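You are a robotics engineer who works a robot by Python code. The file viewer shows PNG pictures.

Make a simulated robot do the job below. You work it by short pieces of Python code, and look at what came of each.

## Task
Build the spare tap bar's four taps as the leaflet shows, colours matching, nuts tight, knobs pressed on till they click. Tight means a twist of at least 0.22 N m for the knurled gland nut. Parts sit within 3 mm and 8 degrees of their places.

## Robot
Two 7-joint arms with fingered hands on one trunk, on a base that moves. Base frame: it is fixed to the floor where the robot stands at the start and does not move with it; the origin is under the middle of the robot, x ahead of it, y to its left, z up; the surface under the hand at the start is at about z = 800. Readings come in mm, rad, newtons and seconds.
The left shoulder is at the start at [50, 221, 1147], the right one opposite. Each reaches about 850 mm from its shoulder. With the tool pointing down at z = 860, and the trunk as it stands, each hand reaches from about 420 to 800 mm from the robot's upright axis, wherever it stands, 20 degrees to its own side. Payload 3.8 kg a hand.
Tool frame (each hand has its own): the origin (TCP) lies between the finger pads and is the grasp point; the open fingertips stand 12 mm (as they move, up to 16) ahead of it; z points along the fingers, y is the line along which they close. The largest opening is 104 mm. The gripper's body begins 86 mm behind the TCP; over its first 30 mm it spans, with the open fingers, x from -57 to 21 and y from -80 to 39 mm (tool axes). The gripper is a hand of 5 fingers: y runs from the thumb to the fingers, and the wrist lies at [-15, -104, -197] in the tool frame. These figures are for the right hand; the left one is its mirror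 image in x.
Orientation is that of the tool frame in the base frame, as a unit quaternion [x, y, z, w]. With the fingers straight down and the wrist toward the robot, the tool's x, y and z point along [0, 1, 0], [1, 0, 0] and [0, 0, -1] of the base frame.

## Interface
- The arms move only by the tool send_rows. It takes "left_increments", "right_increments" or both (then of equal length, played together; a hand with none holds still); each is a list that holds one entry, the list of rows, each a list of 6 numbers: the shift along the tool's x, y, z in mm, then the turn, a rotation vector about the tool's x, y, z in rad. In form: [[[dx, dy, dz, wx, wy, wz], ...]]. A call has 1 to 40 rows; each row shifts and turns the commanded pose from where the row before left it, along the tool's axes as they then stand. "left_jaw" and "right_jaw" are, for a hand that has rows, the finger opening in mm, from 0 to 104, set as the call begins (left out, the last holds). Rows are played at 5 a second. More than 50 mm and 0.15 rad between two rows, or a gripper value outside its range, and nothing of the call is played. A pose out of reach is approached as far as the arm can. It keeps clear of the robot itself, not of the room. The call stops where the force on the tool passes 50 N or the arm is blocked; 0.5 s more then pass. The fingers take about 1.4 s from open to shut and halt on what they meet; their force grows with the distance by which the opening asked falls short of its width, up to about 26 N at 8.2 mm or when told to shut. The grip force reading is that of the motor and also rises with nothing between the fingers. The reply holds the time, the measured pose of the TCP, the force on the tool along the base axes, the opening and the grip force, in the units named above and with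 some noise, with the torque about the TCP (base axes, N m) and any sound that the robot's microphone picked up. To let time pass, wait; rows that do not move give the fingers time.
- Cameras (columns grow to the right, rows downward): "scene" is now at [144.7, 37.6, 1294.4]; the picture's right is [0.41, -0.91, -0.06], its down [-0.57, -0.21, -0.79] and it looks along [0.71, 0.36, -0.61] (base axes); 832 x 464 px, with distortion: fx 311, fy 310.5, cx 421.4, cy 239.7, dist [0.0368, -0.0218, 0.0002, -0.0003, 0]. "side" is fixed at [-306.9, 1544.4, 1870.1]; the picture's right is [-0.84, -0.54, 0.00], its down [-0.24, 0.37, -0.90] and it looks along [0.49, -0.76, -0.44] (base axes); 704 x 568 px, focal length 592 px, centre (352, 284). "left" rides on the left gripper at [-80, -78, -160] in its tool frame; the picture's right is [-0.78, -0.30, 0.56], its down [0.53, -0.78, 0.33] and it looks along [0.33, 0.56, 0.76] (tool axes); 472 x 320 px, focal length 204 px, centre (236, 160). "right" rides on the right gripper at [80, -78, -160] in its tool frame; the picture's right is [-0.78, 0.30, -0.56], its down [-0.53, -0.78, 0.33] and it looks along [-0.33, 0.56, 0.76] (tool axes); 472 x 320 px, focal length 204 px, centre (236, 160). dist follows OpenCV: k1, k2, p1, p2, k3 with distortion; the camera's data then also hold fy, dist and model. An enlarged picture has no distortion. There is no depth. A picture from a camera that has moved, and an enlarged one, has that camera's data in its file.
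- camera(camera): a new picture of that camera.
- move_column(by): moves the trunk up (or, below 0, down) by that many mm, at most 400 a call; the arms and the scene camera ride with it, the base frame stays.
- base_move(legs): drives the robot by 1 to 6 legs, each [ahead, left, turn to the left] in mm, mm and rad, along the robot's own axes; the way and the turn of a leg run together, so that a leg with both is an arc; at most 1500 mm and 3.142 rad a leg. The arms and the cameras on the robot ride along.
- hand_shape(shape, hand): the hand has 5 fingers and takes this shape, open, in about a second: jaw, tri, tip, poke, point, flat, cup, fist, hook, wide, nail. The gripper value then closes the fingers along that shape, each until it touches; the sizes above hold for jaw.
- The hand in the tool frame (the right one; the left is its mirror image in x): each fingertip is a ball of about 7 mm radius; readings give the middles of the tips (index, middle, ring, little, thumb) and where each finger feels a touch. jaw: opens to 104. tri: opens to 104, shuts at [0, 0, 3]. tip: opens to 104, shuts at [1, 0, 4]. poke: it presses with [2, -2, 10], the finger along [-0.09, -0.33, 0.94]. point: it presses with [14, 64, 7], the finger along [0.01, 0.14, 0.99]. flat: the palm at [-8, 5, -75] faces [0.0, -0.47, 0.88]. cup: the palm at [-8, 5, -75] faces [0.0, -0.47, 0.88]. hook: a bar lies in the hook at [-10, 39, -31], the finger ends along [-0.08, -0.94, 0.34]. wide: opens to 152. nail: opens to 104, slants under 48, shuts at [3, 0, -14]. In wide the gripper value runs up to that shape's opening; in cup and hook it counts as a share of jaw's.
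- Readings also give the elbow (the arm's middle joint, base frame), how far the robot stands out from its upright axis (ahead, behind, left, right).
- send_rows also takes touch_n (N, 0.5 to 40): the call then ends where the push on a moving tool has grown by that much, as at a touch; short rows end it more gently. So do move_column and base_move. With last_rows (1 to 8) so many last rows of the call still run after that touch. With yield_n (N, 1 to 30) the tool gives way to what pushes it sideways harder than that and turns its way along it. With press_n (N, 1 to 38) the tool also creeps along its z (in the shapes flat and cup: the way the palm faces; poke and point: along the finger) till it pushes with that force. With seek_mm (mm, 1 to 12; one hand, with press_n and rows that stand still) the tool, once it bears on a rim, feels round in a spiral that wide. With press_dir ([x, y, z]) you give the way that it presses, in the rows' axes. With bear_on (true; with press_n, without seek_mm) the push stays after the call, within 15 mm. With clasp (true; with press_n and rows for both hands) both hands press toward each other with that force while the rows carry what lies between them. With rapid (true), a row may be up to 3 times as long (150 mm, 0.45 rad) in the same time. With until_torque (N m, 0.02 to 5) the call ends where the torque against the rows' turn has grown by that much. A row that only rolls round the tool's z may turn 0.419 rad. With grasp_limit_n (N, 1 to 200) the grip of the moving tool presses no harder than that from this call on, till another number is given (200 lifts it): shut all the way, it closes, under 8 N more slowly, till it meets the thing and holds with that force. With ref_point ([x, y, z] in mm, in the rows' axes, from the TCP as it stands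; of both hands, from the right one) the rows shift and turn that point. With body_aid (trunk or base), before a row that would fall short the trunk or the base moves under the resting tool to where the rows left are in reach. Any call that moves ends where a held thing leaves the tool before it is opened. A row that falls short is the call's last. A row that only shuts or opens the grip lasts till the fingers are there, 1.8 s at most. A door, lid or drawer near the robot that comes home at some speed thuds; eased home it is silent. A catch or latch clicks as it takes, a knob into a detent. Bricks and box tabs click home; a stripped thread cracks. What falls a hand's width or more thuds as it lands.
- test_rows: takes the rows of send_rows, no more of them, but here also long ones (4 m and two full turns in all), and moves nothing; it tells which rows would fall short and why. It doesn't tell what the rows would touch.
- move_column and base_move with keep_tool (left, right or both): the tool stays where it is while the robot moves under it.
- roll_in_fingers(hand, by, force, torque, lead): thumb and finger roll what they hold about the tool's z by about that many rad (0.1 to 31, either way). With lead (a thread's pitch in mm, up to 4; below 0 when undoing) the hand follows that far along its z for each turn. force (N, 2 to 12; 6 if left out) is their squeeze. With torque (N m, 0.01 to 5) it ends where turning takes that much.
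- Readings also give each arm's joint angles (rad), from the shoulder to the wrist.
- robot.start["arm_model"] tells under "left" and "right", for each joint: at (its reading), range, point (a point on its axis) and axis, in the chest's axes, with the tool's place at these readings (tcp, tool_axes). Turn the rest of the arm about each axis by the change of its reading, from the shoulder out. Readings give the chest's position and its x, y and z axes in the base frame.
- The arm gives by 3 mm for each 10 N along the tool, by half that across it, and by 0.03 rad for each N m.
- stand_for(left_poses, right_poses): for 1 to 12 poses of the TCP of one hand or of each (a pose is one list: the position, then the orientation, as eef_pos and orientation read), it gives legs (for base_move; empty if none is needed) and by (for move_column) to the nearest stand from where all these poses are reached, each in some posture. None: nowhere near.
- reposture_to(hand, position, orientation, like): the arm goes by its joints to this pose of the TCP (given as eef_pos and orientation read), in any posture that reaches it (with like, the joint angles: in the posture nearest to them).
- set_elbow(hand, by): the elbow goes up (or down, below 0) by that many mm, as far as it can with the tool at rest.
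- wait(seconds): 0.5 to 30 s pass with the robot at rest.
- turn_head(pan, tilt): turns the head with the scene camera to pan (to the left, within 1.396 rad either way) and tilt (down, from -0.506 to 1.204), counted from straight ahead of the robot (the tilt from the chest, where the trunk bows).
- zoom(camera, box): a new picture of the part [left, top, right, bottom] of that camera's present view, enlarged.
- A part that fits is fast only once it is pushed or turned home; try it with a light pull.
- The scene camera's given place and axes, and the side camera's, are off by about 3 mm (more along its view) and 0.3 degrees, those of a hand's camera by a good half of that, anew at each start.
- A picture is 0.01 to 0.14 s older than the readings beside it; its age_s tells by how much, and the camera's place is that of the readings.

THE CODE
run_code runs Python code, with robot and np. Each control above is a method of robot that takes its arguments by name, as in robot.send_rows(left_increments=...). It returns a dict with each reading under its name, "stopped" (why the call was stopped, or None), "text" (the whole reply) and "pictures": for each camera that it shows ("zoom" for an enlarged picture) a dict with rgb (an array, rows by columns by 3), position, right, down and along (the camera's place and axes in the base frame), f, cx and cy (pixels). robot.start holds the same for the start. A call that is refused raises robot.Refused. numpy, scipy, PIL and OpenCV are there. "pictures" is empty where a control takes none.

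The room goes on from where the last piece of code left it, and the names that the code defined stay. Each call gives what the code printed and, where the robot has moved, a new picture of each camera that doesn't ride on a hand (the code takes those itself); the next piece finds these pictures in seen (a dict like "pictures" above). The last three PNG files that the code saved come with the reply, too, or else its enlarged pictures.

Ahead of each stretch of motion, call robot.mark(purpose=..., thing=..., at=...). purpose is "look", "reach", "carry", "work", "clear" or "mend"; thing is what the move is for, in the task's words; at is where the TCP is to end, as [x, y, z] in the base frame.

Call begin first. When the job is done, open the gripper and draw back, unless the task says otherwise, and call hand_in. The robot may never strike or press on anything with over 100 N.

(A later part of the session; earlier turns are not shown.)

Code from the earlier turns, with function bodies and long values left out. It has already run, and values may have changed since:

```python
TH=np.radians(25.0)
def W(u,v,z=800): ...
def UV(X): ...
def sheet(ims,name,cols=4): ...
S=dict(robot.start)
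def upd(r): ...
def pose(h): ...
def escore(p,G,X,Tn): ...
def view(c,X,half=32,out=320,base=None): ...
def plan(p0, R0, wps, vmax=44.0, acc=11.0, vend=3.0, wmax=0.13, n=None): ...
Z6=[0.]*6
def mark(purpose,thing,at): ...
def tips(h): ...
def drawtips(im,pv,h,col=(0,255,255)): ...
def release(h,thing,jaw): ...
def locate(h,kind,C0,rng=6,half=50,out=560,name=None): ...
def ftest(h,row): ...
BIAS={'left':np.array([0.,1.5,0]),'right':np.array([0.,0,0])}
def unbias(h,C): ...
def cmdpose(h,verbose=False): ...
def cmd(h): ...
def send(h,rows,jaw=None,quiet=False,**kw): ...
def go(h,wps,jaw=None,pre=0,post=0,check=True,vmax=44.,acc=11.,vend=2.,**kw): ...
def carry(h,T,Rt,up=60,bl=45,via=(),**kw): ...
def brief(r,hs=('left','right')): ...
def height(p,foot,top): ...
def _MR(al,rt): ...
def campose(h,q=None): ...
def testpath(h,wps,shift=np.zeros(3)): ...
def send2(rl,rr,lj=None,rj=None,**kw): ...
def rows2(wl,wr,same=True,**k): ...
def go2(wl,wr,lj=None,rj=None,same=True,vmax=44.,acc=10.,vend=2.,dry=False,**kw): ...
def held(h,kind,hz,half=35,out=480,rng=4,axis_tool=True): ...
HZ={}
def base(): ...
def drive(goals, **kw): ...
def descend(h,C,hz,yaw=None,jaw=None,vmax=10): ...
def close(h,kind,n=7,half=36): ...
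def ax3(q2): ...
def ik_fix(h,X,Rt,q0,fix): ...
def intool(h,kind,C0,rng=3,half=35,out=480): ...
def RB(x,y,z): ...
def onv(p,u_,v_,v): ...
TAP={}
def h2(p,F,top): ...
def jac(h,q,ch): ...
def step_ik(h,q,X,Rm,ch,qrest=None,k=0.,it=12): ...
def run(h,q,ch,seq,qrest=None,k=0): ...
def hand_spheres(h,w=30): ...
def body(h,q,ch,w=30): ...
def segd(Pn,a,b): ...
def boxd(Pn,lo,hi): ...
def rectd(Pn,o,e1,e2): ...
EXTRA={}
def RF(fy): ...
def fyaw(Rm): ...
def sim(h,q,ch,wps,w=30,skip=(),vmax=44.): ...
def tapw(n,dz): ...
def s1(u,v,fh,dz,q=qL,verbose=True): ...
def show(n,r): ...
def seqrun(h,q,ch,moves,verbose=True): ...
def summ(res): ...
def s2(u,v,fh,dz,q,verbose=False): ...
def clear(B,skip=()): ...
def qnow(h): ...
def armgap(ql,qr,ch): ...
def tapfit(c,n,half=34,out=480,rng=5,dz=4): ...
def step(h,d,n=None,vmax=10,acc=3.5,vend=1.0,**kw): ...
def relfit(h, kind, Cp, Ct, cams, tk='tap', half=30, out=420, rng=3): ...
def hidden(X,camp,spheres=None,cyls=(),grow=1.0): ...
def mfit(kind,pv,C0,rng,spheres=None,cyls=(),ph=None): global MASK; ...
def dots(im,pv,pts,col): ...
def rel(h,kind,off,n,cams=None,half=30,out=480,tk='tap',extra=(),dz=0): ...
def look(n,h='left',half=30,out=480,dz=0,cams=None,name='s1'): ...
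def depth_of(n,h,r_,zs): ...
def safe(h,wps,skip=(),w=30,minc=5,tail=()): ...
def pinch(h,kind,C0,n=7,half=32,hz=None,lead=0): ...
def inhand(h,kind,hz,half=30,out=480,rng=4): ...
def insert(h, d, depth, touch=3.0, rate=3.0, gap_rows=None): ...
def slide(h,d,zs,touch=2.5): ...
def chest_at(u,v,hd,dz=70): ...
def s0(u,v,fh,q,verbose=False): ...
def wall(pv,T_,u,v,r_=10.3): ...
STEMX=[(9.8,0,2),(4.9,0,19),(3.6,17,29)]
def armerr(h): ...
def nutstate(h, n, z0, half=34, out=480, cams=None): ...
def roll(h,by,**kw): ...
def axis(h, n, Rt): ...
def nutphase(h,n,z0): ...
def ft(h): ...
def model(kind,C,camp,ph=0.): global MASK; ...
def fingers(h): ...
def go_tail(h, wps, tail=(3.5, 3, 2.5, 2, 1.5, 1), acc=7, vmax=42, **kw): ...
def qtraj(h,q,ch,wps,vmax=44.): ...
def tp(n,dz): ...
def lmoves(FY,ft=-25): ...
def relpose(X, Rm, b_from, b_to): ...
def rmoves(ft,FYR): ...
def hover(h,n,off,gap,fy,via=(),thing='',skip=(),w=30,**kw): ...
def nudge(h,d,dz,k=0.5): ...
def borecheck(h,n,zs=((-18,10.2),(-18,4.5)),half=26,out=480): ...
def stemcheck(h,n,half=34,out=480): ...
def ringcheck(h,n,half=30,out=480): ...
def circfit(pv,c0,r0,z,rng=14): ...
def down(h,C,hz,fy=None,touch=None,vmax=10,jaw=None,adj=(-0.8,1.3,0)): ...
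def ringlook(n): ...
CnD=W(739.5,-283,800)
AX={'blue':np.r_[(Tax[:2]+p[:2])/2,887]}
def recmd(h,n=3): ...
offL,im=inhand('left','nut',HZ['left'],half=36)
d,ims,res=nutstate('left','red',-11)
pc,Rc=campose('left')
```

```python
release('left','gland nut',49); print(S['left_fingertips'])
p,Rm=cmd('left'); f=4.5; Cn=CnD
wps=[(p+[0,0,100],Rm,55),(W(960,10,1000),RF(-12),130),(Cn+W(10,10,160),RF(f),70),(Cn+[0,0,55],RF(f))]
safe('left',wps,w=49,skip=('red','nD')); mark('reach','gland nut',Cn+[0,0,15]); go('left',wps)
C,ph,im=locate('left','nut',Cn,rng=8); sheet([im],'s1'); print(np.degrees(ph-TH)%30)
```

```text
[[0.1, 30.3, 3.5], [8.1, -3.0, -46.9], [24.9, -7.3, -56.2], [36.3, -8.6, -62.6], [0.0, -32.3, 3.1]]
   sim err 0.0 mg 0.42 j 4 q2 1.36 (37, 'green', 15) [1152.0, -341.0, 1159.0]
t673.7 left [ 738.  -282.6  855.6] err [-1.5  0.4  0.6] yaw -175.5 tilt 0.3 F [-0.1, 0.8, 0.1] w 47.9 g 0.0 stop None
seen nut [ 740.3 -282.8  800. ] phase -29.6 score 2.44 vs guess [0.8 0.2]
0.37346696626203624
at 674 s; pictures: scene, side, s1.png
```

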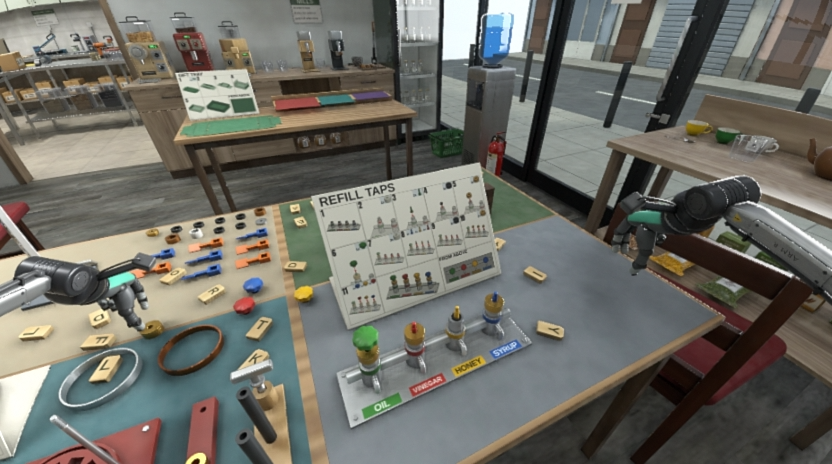

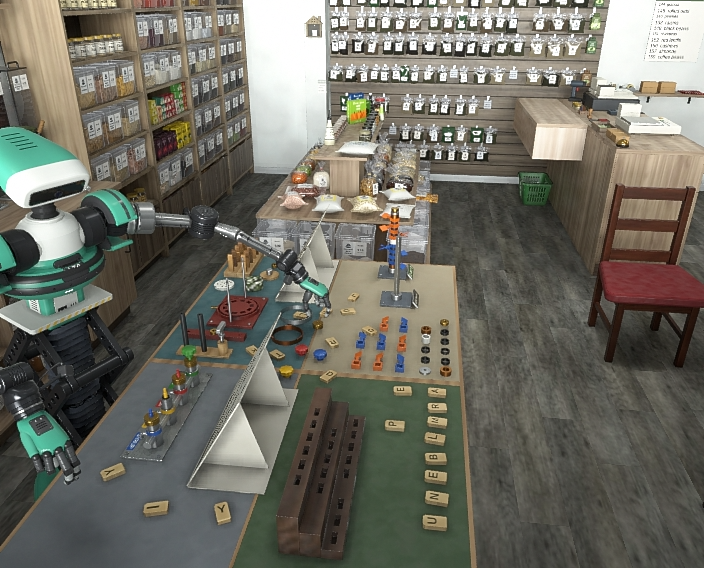

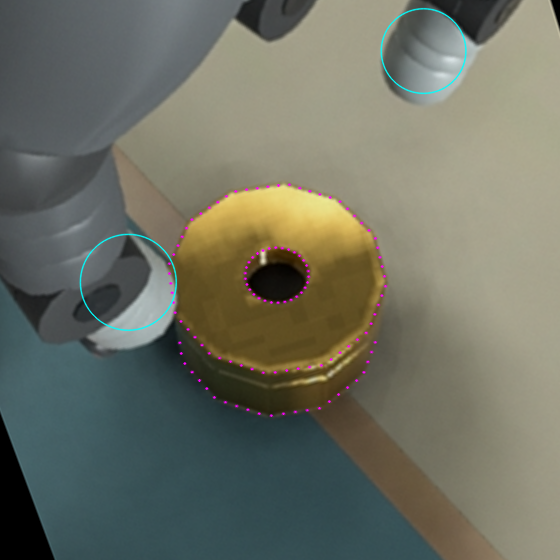

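```python
recmd('left',1)
down('left',C,15,fy=1.5,adj=(-0.3,0.3,0))
offL,im0,im1=pinch('left','nut',C,n=10,hz=14.5,half=40)
sheet([im0,im1],'s1'); print(HZ)
```

```text
cmd change [-0.5  0.2  0. ] mrad [-0.4  0.6 -0.1] spread [0. 0. 0.]
t675.2 left [ 742.4 -281.7  815.9] err [0.4 0.6 0.9] yaw -178.4 tilt 0.3 F [-0.1, 0.0, -0.1] w 47.9 g 0.0 stop None
before [-0.2  4.5 14.9] score 2.33 corr [-0.1  2.8] 0.9
t677.1 left [ 737.8 -281.8  814. ] err [-1.4  0.5 -0.1] yaw -178.4 tilt 0.3 F [-1.1, -0.1, -0.5] w 33.5 g 9.8 stop None
held nut uvz [ 741.2 -283.   800.3] tool [ 0.6 -0.2 14.3] score 2.33 touch [[0.0, 17.0, 4.7], [0.9, -19.8, 3.0]]
tips [-1.2, 21.6, 3.4] [0.8, -26.2, 2.9]
{'left': np.float64(14.290275637160448), 'right': np.float64(14.549821951832428)}
at 677 s; pictures: scene, side, s1.png
```

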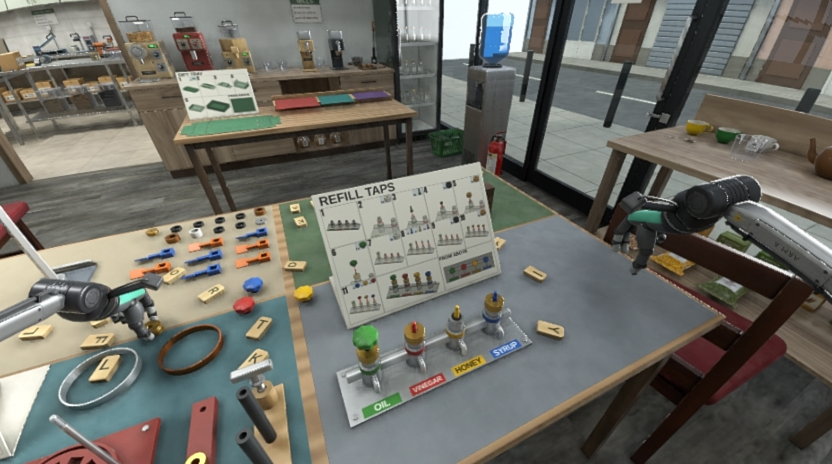

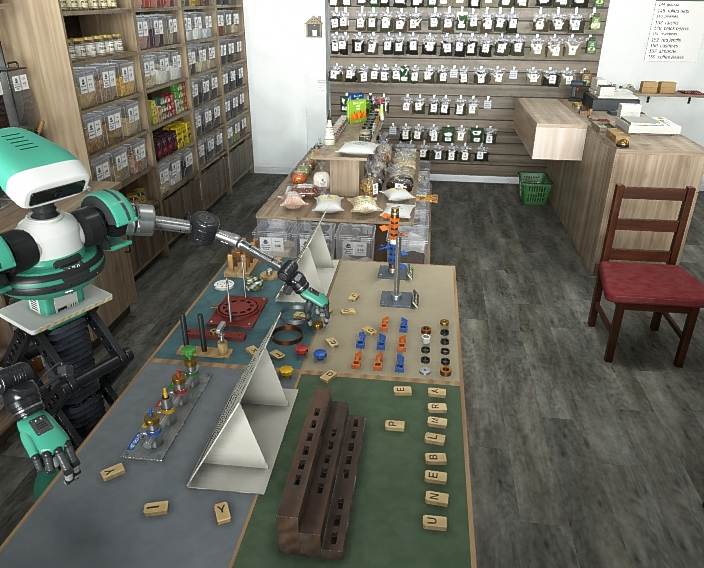

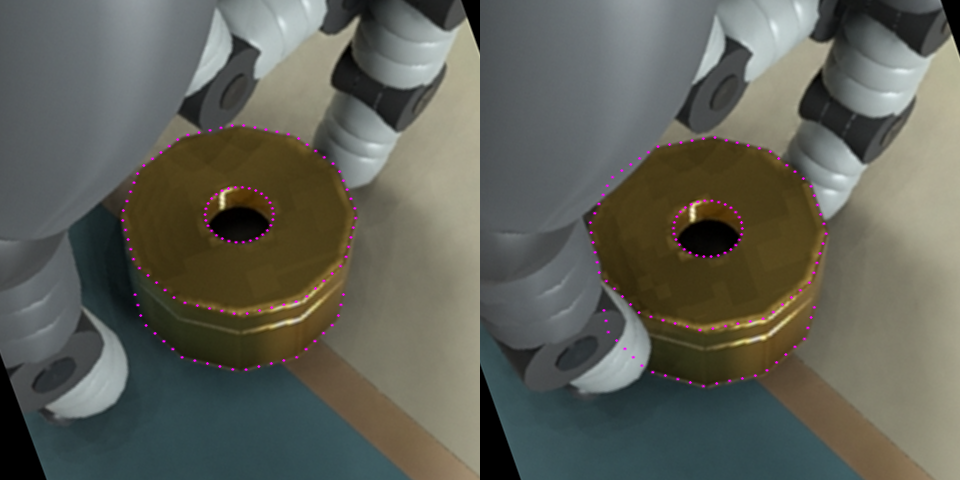

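```python
EXTRA.pop('nD'); p,Rm=cmd('left'); offL=np.array([0.3,0.0,HZ['left']]); TAP['yellow']=W(1047.2,299.3,887)
hover('left','yellow',offL,20.5,-25,via=[(p+W(5,5,165),Rm,80),(W(965,20,1010),RF(-18),130),(tp('yellow',112),RF(-25),45)],thing='gland nut',w=40)
offL,im=inhand('left','nut',HZ['left'],half=36)
d,ims,res=rel('left','nut',offL,'yellow',half=44,extra=STEMX,dz=5); print(d,armerr('left')); sheet(ims,'s1')
```

```text
sim err 0.0 mg 0.44 j 4 q2 1.37 (53, 'red', 5) [1114.0, -85.0, 1149.0]
t683.7 left [1048.3  299.2  921.9] err [ 0.9 -0.4  0.1] yaw 154.8 tilt 0.2 F [0.1, -0.6, -0.2] w 31.4 g 9.7 stop None
in hand nut [ 0.4 -0.3 14.3] 2.37
   left tap [1046.8  300.   887. ] rel [ 0.8 -2.1 19.8] tool [  1.5  -1.7 -19.8] scores 2.5 2.37
   side tap [1053.5  291.   887. ] rel [ 0.2 -2.1 19.8] tool [  1.8  -1.1 -19.8] scores 0 2.98
rel uvz [ 0.5 -2.3 19.4] tool [  1.8  -1.4 -19.4] miss 0.22
[  1.8  -1.4 -19.4] [ 0.5 -0.8  0.3]
at 684 s; pictures: scene, side, s1.png
```

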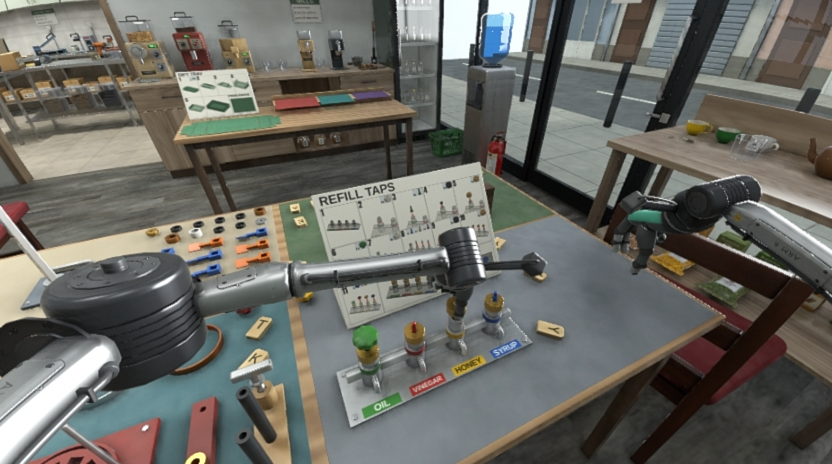

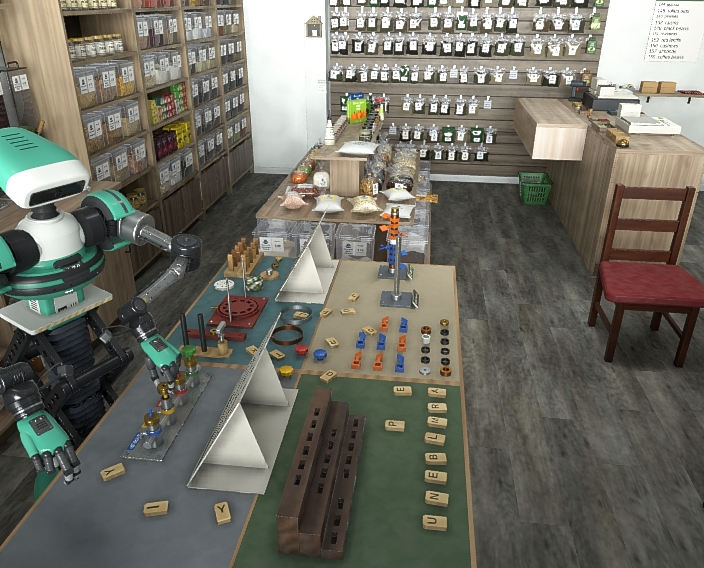

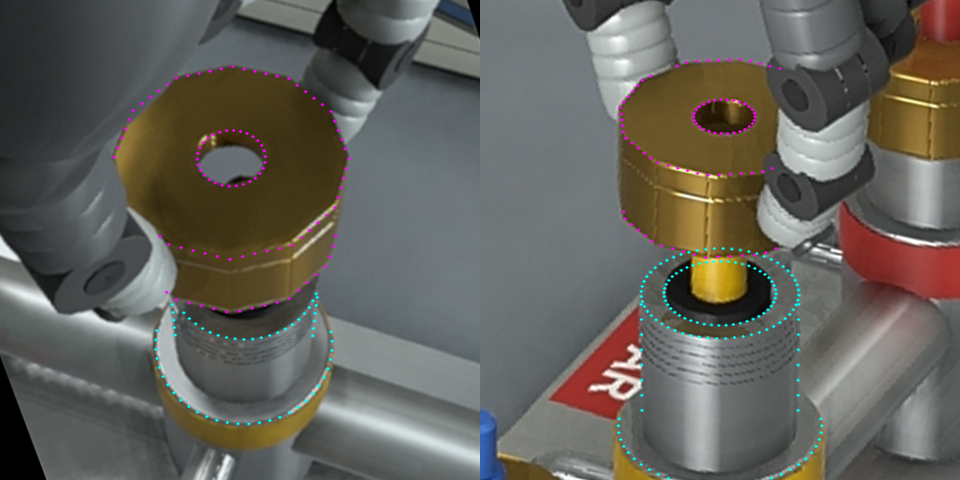

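```python
r=slide('left',np.array([1.55,-1.1,-19.4]),[0.5,0.8,1.3,2,2.5,2.5,1.8,1.1],touch=2.5)
d,ims,res=rel('left','nut',offL,'yellow',half=32,extra=STEMX,dz=10,out=560); print(d,armerr('left')); sheet(ims,'s1')
```

```text
t685.6 [1047.2  300.9  908.5] F [0.1, -0.1, 0.0] went down 13.4 of 12.5 gap was 19.4 |  []
   left tap [1047.3  297.7  887. ] rel [-0.1  0.7  7.3] tool [-0.5  0.4 -7.3] scores 2.78 2.07
   side tap [1053.5  291.   887. ] rel [-1.1  1.4  7.3] tool [-0.8  1.6 -7.3] scores 0 2.22
rel uvz [-0.6  0.5  6.5] tool [-0.2  0.7 -6.5] miss 0.05
[-0.2  0.7 -6.5] [ 1.6 -1.3  0.5]
at 686 s; pictures: scene, side, s1.png
```

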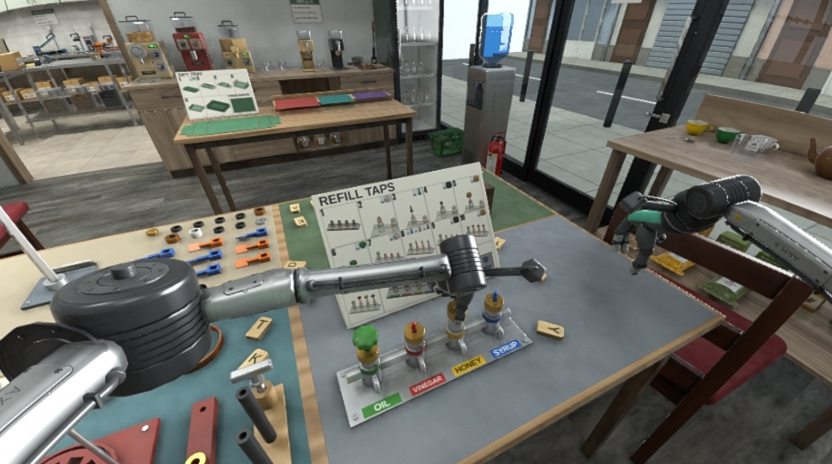

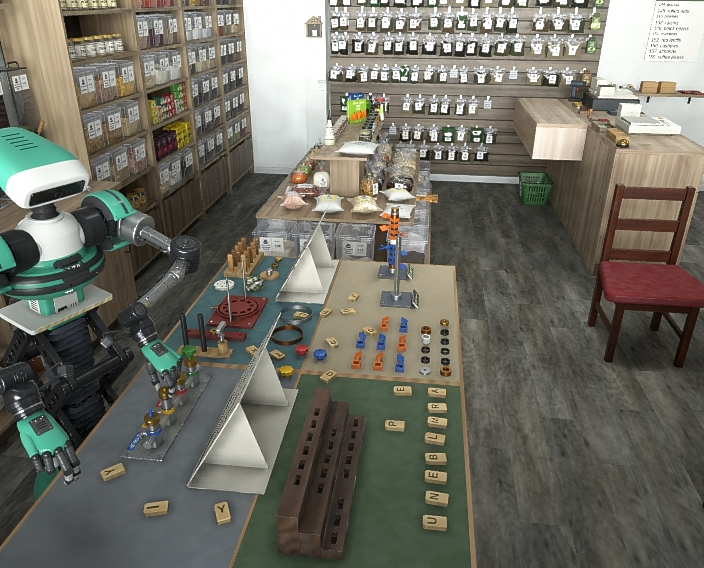

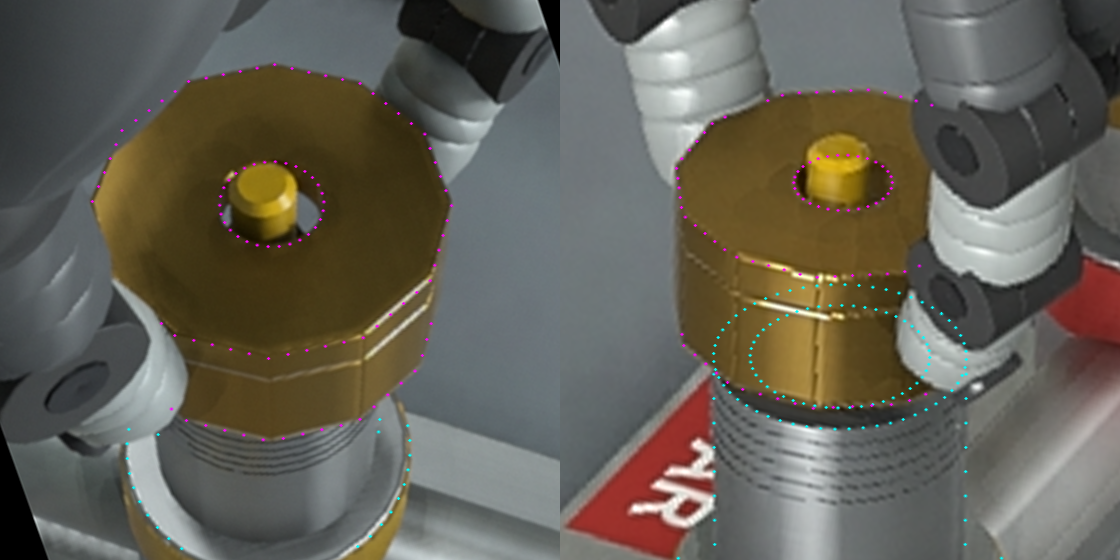

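```python
r=slide('left',np.array([-0.1,0.9,-6.5]),[0.2,0.4,0.7,1,1.2,1.2,1.3,1.3,1.4,1.4,1.3,1.2],touch=2.5)
d,ims,res=rel('left','nut',offL,'yellow',half=32,extra=STEMX,dz=10,out=560); print(d,armerr('left'),S['left_force']); sheet(ims,'s1')
```

```text
t688.4 [1046.4  302.3  902.7] F [0.4, 0.9, -0.5] went down 5.8 of 12.6 gap was 6.5 | stopped in row 12 (lef []
   left tap [1046.1  299.   887. ] rel [0.3 0.1 1. ] tool [-0.2 -0.3 -1. ] scores 3.04 2.16
   side tap [1053.5  291.   887. ] rel [-1.8  2.8  1. ] tool [-1.7  2.8 -1. ] scores 0 2.18
rel uvz [-0.6 -0.2 -0.8] tool [0.4 0.5 0.8] miss 0.43
[0.4 0.5 0.8] [-0.1  0.7 -1.5] [0.4, 0.9, -0.5]
at 688 s; pictures: scene, side, s1.png
```

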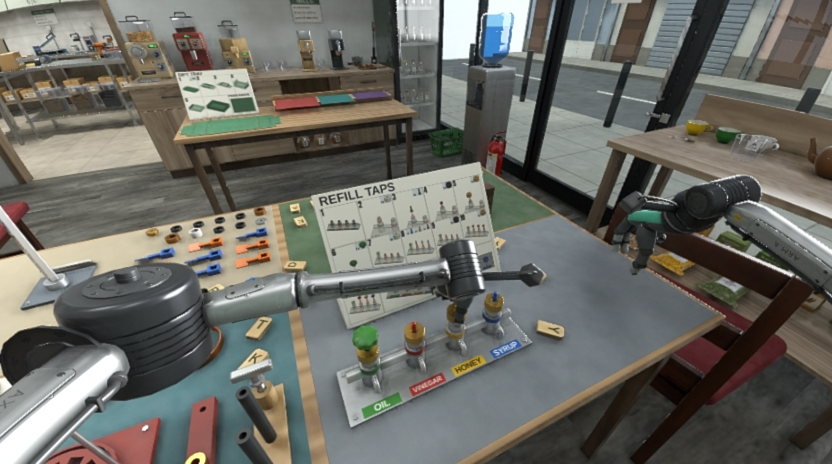

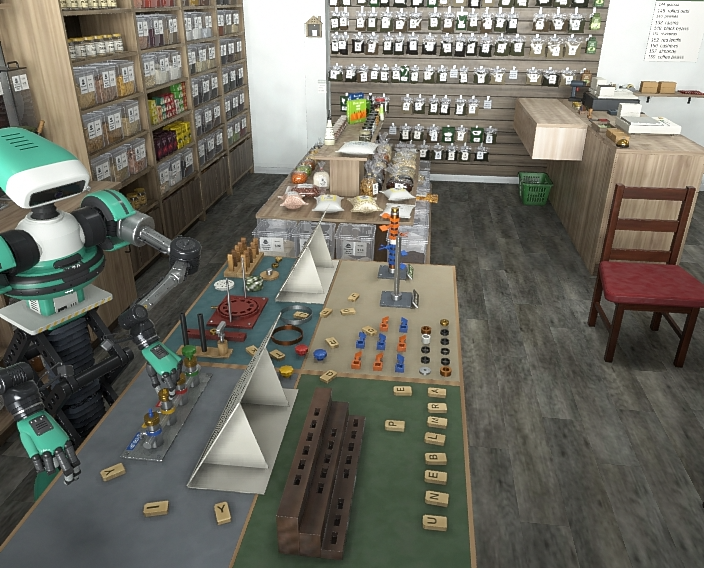

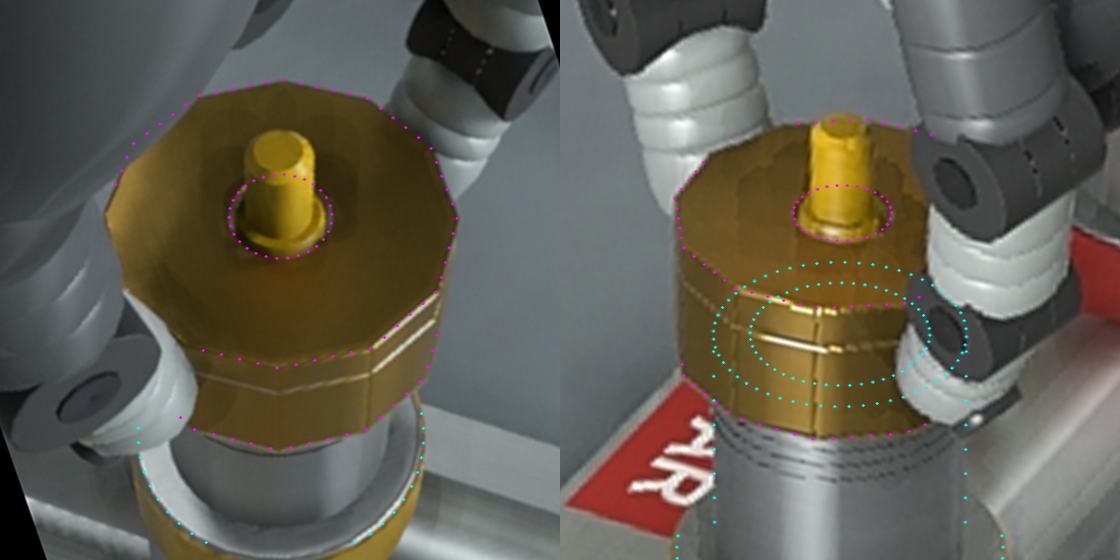

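```python
r=slide('left',np.array([0.1,0.75,0]),[-0.3,0,0,0.6,1,1.2,1.3,1.2,0.8],touch=2.5)
d,ims,res=rel('left','nut',offL,'yellow',half=32,extra=STEMX,dz=10,out=560); print(d,armerr('left'),S['left_force']); sheet(ims,'s1')
```

```text
t691.0 [1049.5  300.1  897.5] F [-0.6, 1.5, -0.3] went down 5.2 of 5.8 gap was -0.0 | stopped in row 9 (left []
   left tap [1047.6  299.6  887. ] rel [ 0.6 -0.4 -4. ] tool [ 0.1 -0.7  4. ] scores 3.02 2.15
   side tap [1053.5  291.   887. ] rel [-0.7  1.6 -4. ] tool [-1.2  1.3  4. ] scores 0 2.27
rel uvz [ 0.1 -0.5 -5.2] tool [ 0.4 -0.3  5.2] miss 0.44
[ 0.4 -0.3  5.2] [ 0.7 -1.  -1.4] [-0.6, 1.5, -0.3]
at 691 s; pictures: scene, side, s1.png
```

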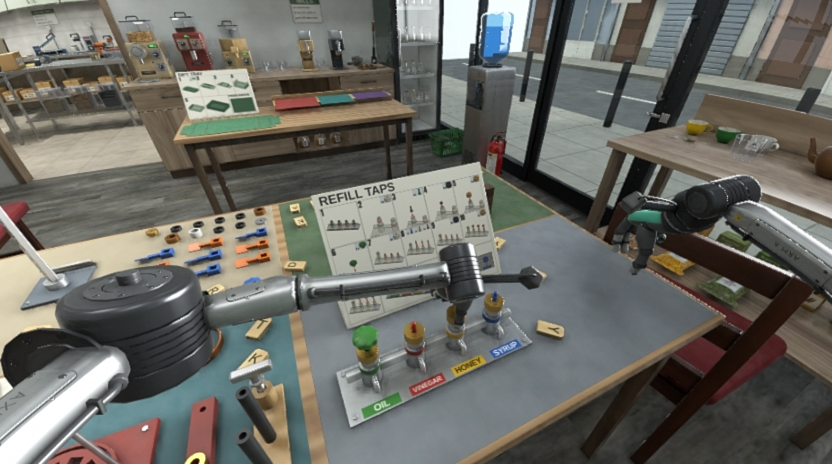

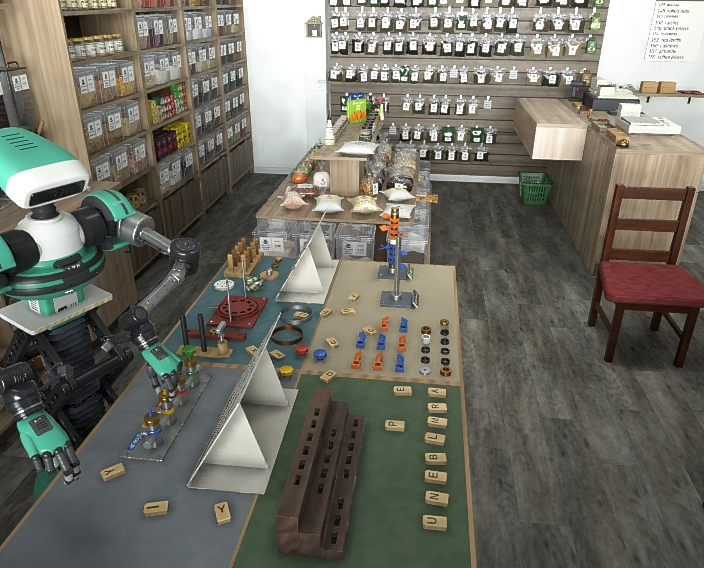

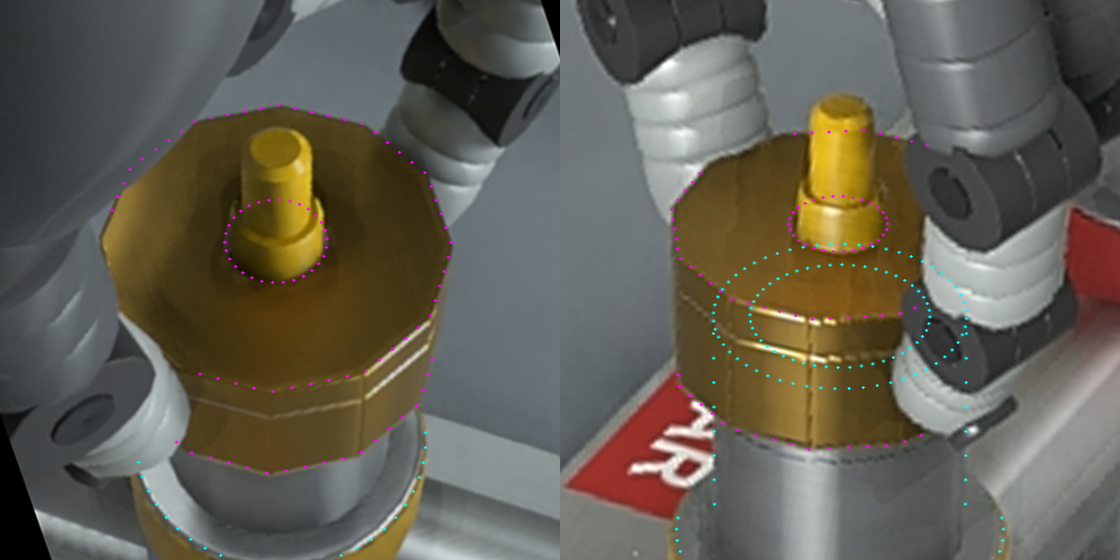

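```python
mark('work','gland nut',pose('left')[0]-[0,0,6.2])
r=roll('left',16.5,lead=2.7,force=6,torque=0.08); print(S['left_fingertips'])
d,ims,res=nutstate('left','yellow',-11); print(d); sheet(ims,'s1')
pc,Rc=campose('left'); AX['yellow']=np.r_[(res['left'][1]-Rc.apply(BIAS['left']))[:2],887]; print(UV(AX['yellow']),UV(cmd('left')[0]))
```

```text
t738.7 left [1047.1  301.3  892.4] err  yaw 154.8 tilt 0.2 F [-0.5, -0.1, -0.4] w 36.5 g 0.1 stop the twist at the wrist rose to the torque asked for
    fingers rolled: 14.137 | strokes: 24 | stopped: the twist at the wrist rose to the torque asked for
   took 47.7 [('fingers rolled', 14.137)]
[[-7.4, 26.0, 3.8], [8.2, -3.4, -50.8], [25.0, -6.0, -59.9], [37.5, -7.4, -65.8], [7.6, -27.4, 2.8]]
   left tap [1048.3  300.6  887. ] rel [  0.3  -0.5 -11. ] tool [ 0.4 -0.5 11. ] scores 2.83 2.3
   side tap [1053.5  291.   887. ] rel [ -0.1   0.5 -11. ] tool [-0.4  0.2 11. ] scores 0 2.49
rel uvz [  0.2  -0.5 -11.4] tool [ 0.4 -0.4 11.4] miss 0.32
[ 0.4 -0.4 11.4]
[1050.1  299.9  887. ] [1048.5  301.1  890. ]
at 739 s; pictures: scene, side, s1.png
```

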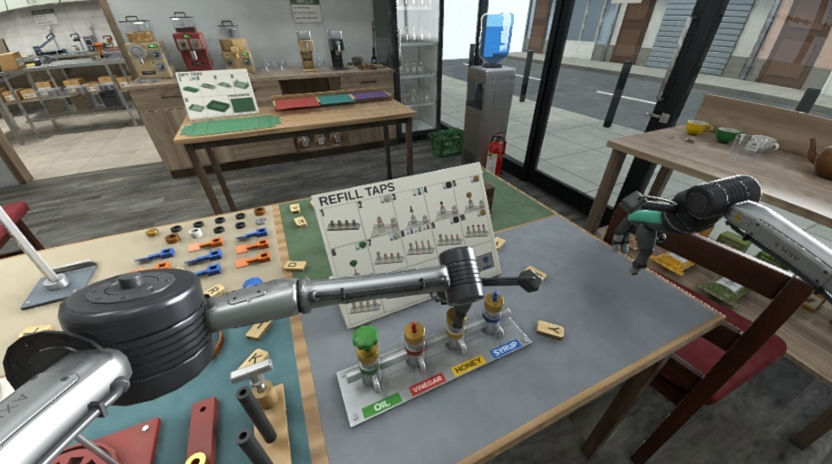

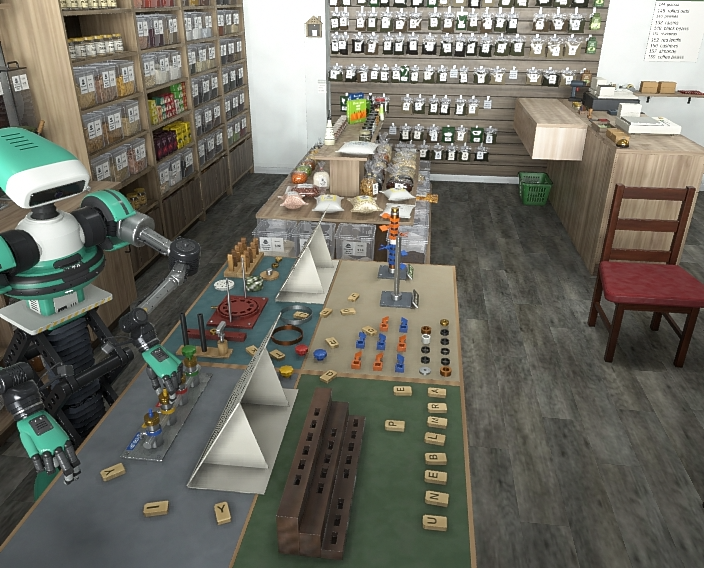

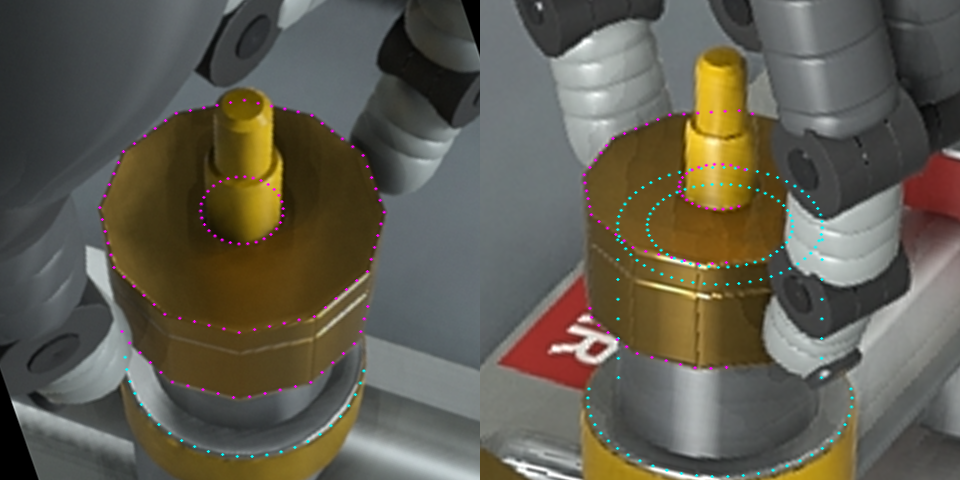

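```python
p,Rm=cmd('left'); AX['yellow']=W(1049.3,299.6,887); f=-15
q=safe('left',[(AX['yellow']+[0,0,58],RF(f)),(AX['yellow']+[0,0,3],RF(f)),(AX['yellow']+[0,0,3],RF(-45))],skip=('yellow',),w=60)
mark('reach','gland nut',AX['yellow']+[0,0,3])
go('left',[(p+[0,0,25],Rm,10),(AX['yellow']+[0,0,58],RF(f))],vmax=25,acc=7,jaw=54,pre=2)
upd(robot.hand_shape(shape='tri',hand='left'))
go('left',[(AX['yellow']+[0,0,3.0],RF(f))],vmax=12,acc=3.5,vend=1.5,jaw=52)
d,ims,res=nutstate('left','yellow',-11); pc,Rc=campose('left'); nt=Rc.inv().apply(res['left'][2]-pc)-BIAS['left']; print('nut in tool',nt,S['left_fingertips']); sheet(ims,'s1')
```

```text
sim err 0.0 mg 0.5 j 6 q2 0.3 (28, 'pipe', 5) [1109.0, -110.0, 1140.0]
t741.2 left [1049.2  299.   944.8] err [-0.1 -0.6 -0.2] yaw 165.0 tilt 0.2 F [0.4, -0.1, 0.0] w 51.3 g 0.1 stop None
t744.1 left [1049.9  301.6  889.5] err [ 0.6  2.  -0.5] yaw 165.0 tilt 0.2 F [0.3, -0.8, -0.8] w 52.4 g 0.0 stop None
   left tap [1048.4  299.3  887. ] rel [  0.1  -0.7 -11. ] tool [ 0.6 -0.3 11. ] scores 2.98 2.28
   side tap [1053.5  291.   887. ] rel [ -0.2   0.4 -11. ] tool [-0.4  0.3 11. ] scores 0 2.3
rel uvz [  0.   -0.6 -11.4] tool [ 0.6 -0.2 11.4] miss 0.38
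nut in tool [ 1.7 -0.2 13.9] [[-8.3, 32.1, 3.9], [8.8, 33.3, 5.0], [25.1, -7.5, -54.8], [35.5, -8.0, -62.7], [-0.5, -34.3, 2.3]]
at 744 s; pictures: scene, side, s1.png
```

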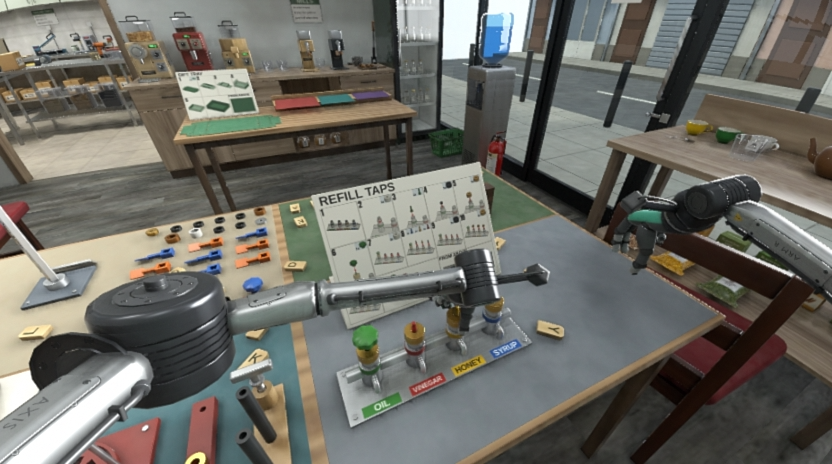

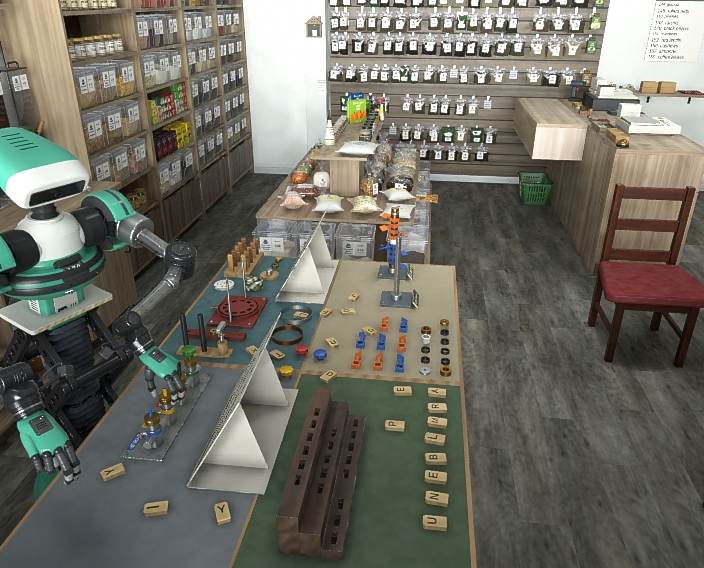

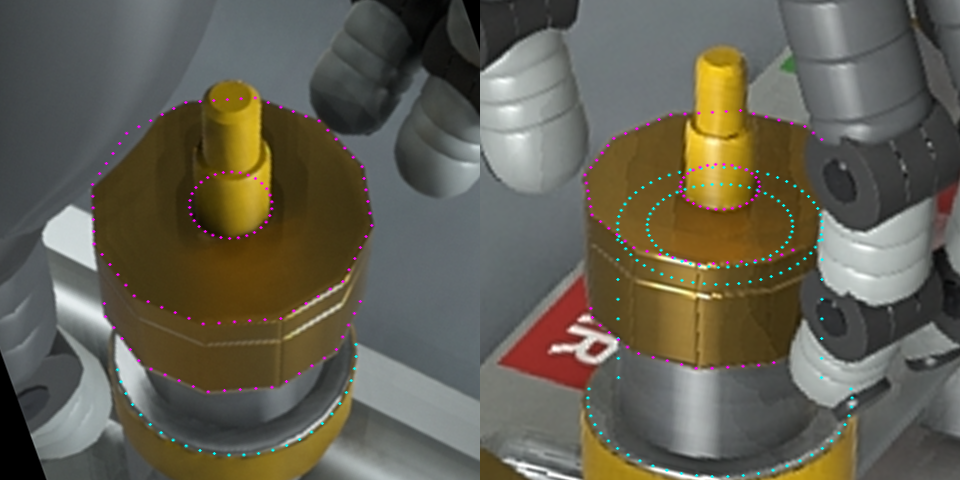

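```python
ims0=nutphase('left','yellow',-11.3)
mark('work','gland nut',pose('left')[0])
send('left',[[1.2,0,0,0,0,0]]+[Z6]*5,jaw=0,grasp_limit_n=18)
if S['left_grasp_force']<14: send('left',[Z6],jaw=0,grasp_limit_n=18)
ft('left')
r=send('left',[[0,0,0.012,0,0,0.03]]*20,until_torque=0.30); ft('left'); print(r['stopped'])
ims1=nutphase('left','yellow',-11.3); sheet(ims0+ims1,'s1')
```

```text
nut phase 5.0 5.1 hand yaw -15.0
t745.9 left [1047.7  297.4  890.2] err [-1.3 -1.1  0.2] yaw 165.1 tilt 0.4 F [-0.1, -1.7, 0.2] w 30.6 g 18.3 stop None
   F [-0.1, -1.7, 0.2] T [-0.03, 0.02, 0.03] grip 18.3 touch [[-9.9, 17.9, 3.9], [6.9, 18.0, 3.7], [-1.0, -19.7, 2.9]] ['left_mean force: [0.27, -0.18, 0.03]', 'right_mean force: [0.0, 0.22, -0.07]']
t752.0 left [1048.3  297.9  891.1] err  yaw 143.0 tilt 0.3 F [-2.8, 1.2, 0.1] w 30.6 g 18.0 stop stopped in row 14 (left hand): the torque grew by the amount asked; the commanded pose is now the measured one
    stopped in row 14 (left hand): the torque grew by the amount asked; the commanded pose is now the measured one
   F [-2.8, 1.2, 0.1] T [-0.01, 0.02, 0.31] grip 18.0 touch [[-6.9, 19.8, 3.7], [6.6, 18.4, 3.4], [-0.3, -16.5, 3.2]] []
stopped in row 14 (left hand): the torque grew by the amount asked; the commanded pose is now the measured one
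   nut phase 23.0 23.0 hand yaw -37.0
at 752 s; pictures: scene, side, s1.png
```

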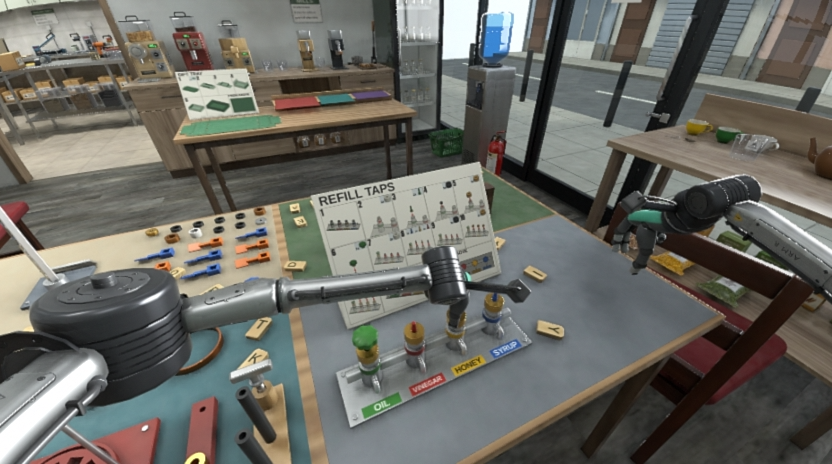

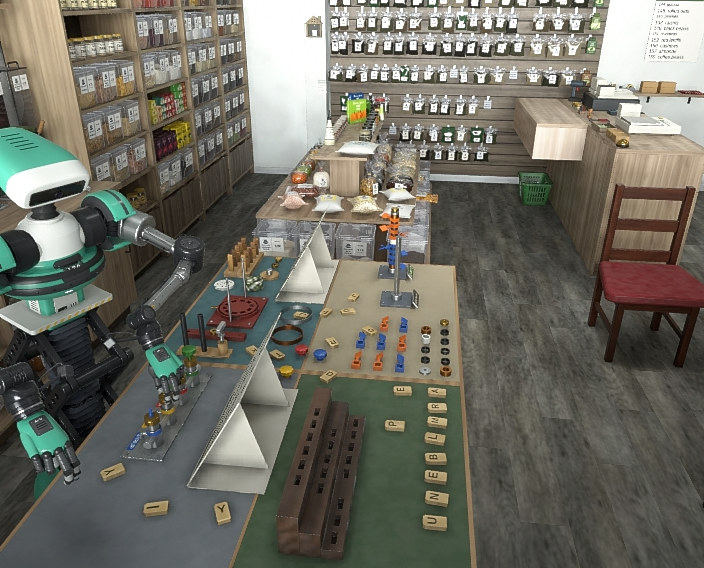

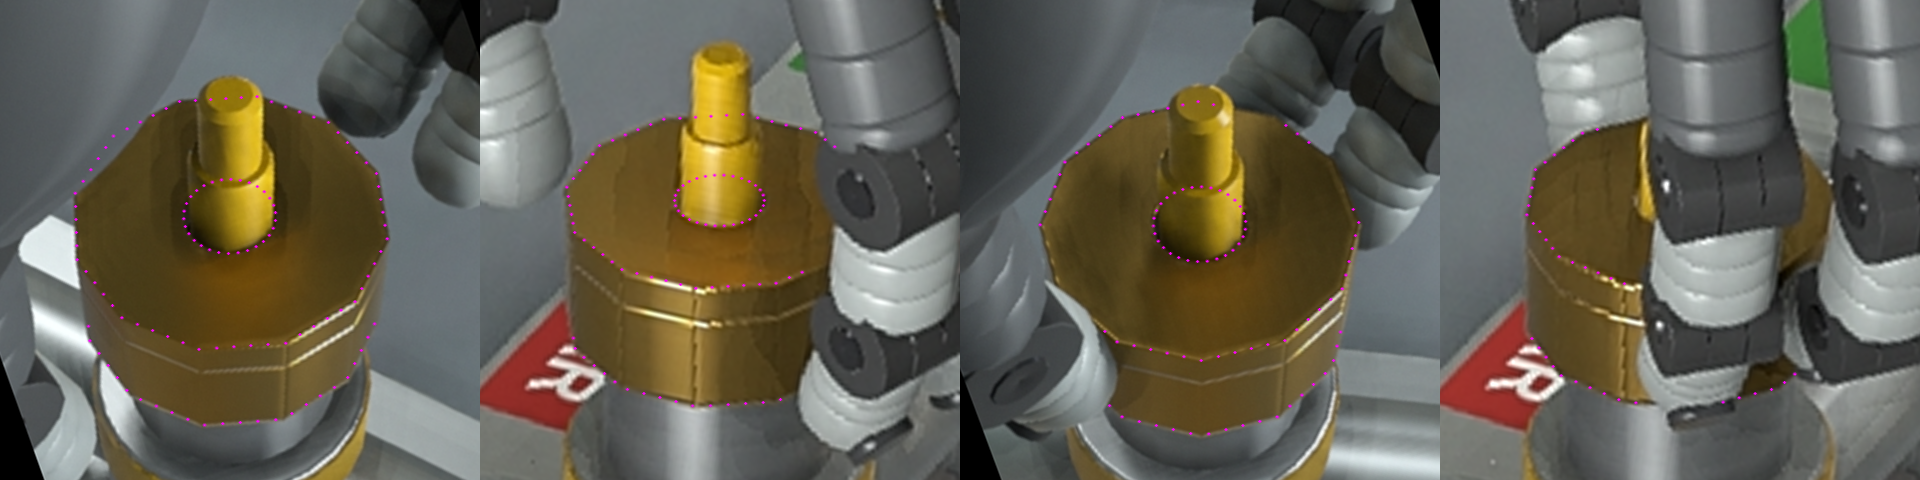

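```python
release('left','gland nut',52)
p,Rm=cmd('left'); f=-15; AX['red']=W(1049.4,208.6,887)
wps=[(p+[0,0,68],Rm,28),(AX['red']+[0,0,70],RF(f),28),(AX['red']+[0,0,3],RF(f))]
safe('left',wps,skip=('yellow','red'),w=54,tail=[(AX['red']+[0,0,3],RF(-45))])
mark('reach','gland nut',AX['red']+[0,0,3])
go_tail('left',wps,acc=6,vmax=30)
d,ims,res=nutstate('left','red',-11.3); pc,Rc=campose('left'); nt=Rc.inv().apply(res['left'][2]-pc)-BIAS['left']; print('nut in tool',nt,S['left_fingertips']); sheet(ims,'s1')
```

```text
sim err 0.0 mg 0.49 j 6 q2 0.6 (24, 'green', 15) [1101.0, -199.0, 1149.0]
t757.2 left [1048.9  208.3  890.6] err [-0.5 -0.3  0.6] yaw 164.8 tilt 0.1 F [-0.2, -0.2, 0.7] w 52.3 g 0.0 stop None
   left tap [1048.6  209.2  887. ] rel [  0.   -0.7 -11.3] tool [ 0.6 -0.2 11.3] scores 3.29 2.44
   side tap [1054.2  200.9  887. ] rel [  0.1  -0.1 -11.3] tool [ 0.1 -0.1 11.3] scores 0 2.14
rel uvz [  0.1  -0.6 -11.4] tool [ 0.5 -0.2 11.4] miss 0.26
nut in tool [-0.8 -0.1 15.2] [[-8.1, 33.0, 3.9], [9.0, 32.4, 4.6], [25.3, -7.4, -54.8], [36.2, -7.8, -61.3], [0.3, -33.4, 3.1]]
at 757 s; pictures: scene, side, s1.png
```

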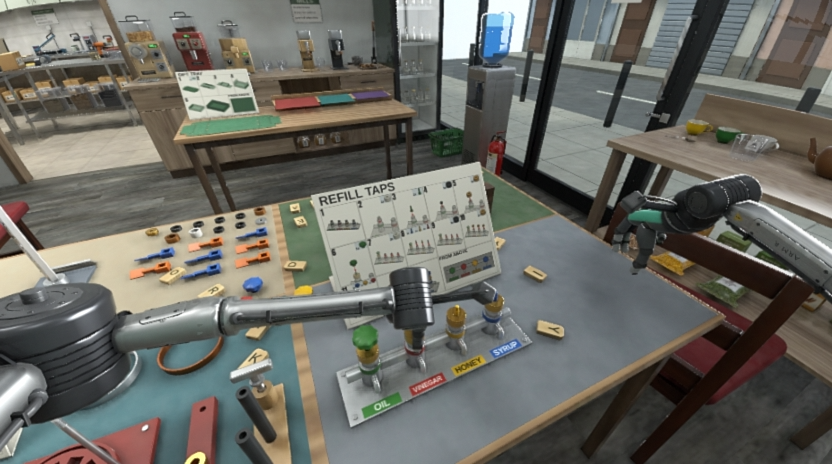

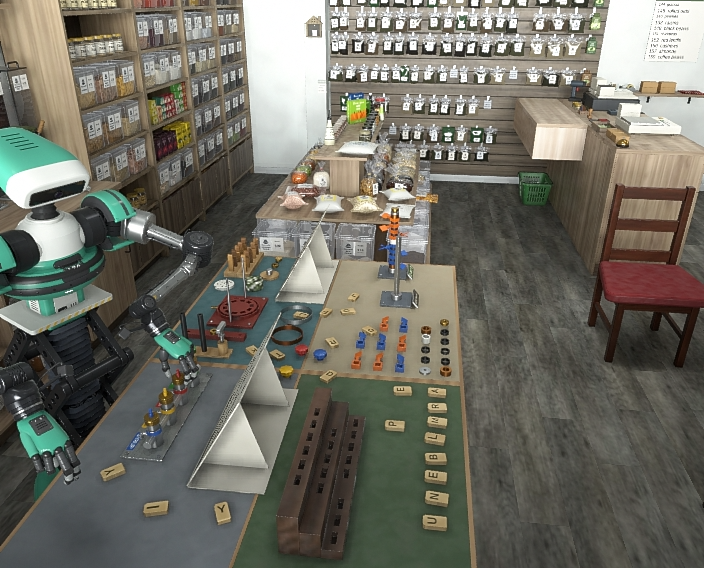

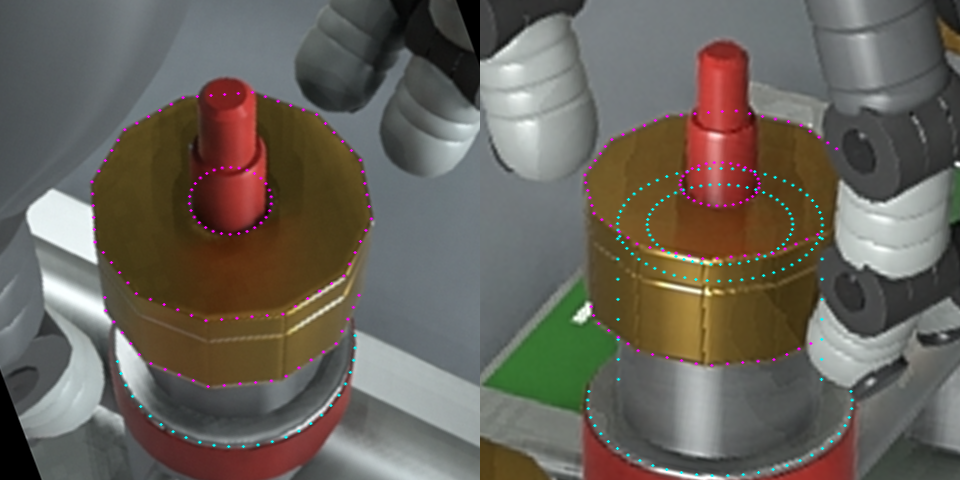

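```python
ims0=nutphase('left','red',-11.3)
mark('work','gland nut',pose('left')[0])
send('left',[Z6],jaw=0,grasp_limit_n=18); ft('left')
r=send('left',[[0,0,0.012,0,0,0.03]]*20,until_torque=0.30); ft('left'); print(r['stopped'])
ims1=nutphase('left','red',-11.3); sheet(ims0+ims1,'s1')
```

```text
nut phase 5.1 6.0 hand yaw -15.2
t759.0 left [1049.   207.8  889.7] err [-0.4 -0.8 -0.3] yaw 165.0 tilt 0.1 F [-2.7, -1.2, -0.8] w 31.2 g 18.1 stop None
   F [-2.7, -1.2, -0.8] T [-0.02, -0.01, 0.01] grip 18.1 touch [[-8.2, 17.3, 2.9], [6.6, 17.6, 2.6], [-0.9, -19.9, 3.4]] ['left_mean force: [-0.93, -0.8, 0.09]', 'right_mean force: [0.03, -0.08, 0.21]']
t763.1 left [1046.9  207.2  890.2] err  yaw 149.5 tilt 0.2 F [0.6, -1.0, -0.4] w 30.4 g 18.3 stop stopped in row 11 (left hand): the torque grew by the amount asked; the commanded pose is now the measured one
    stopped in row 11 (left hand): the torque grew by the amount asked; the commanded pose is now the measured one
   F [0.6, -1.0, -0.4] T [0.03, 0.0, 0.24] grip 18.3 touch [[-8.2, 17.5, 3.8], [6.9, 15.8, 3.8], [-1.2, -18.8, 2.8]] []
stopped in row 11 (left hand): the torque grew by the amount asked; the commanded pose is now the measured one
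   nut phase 26.8 25.7 hand yaw -30.5
at 763 s; pictures: scene, side, s1.png
```

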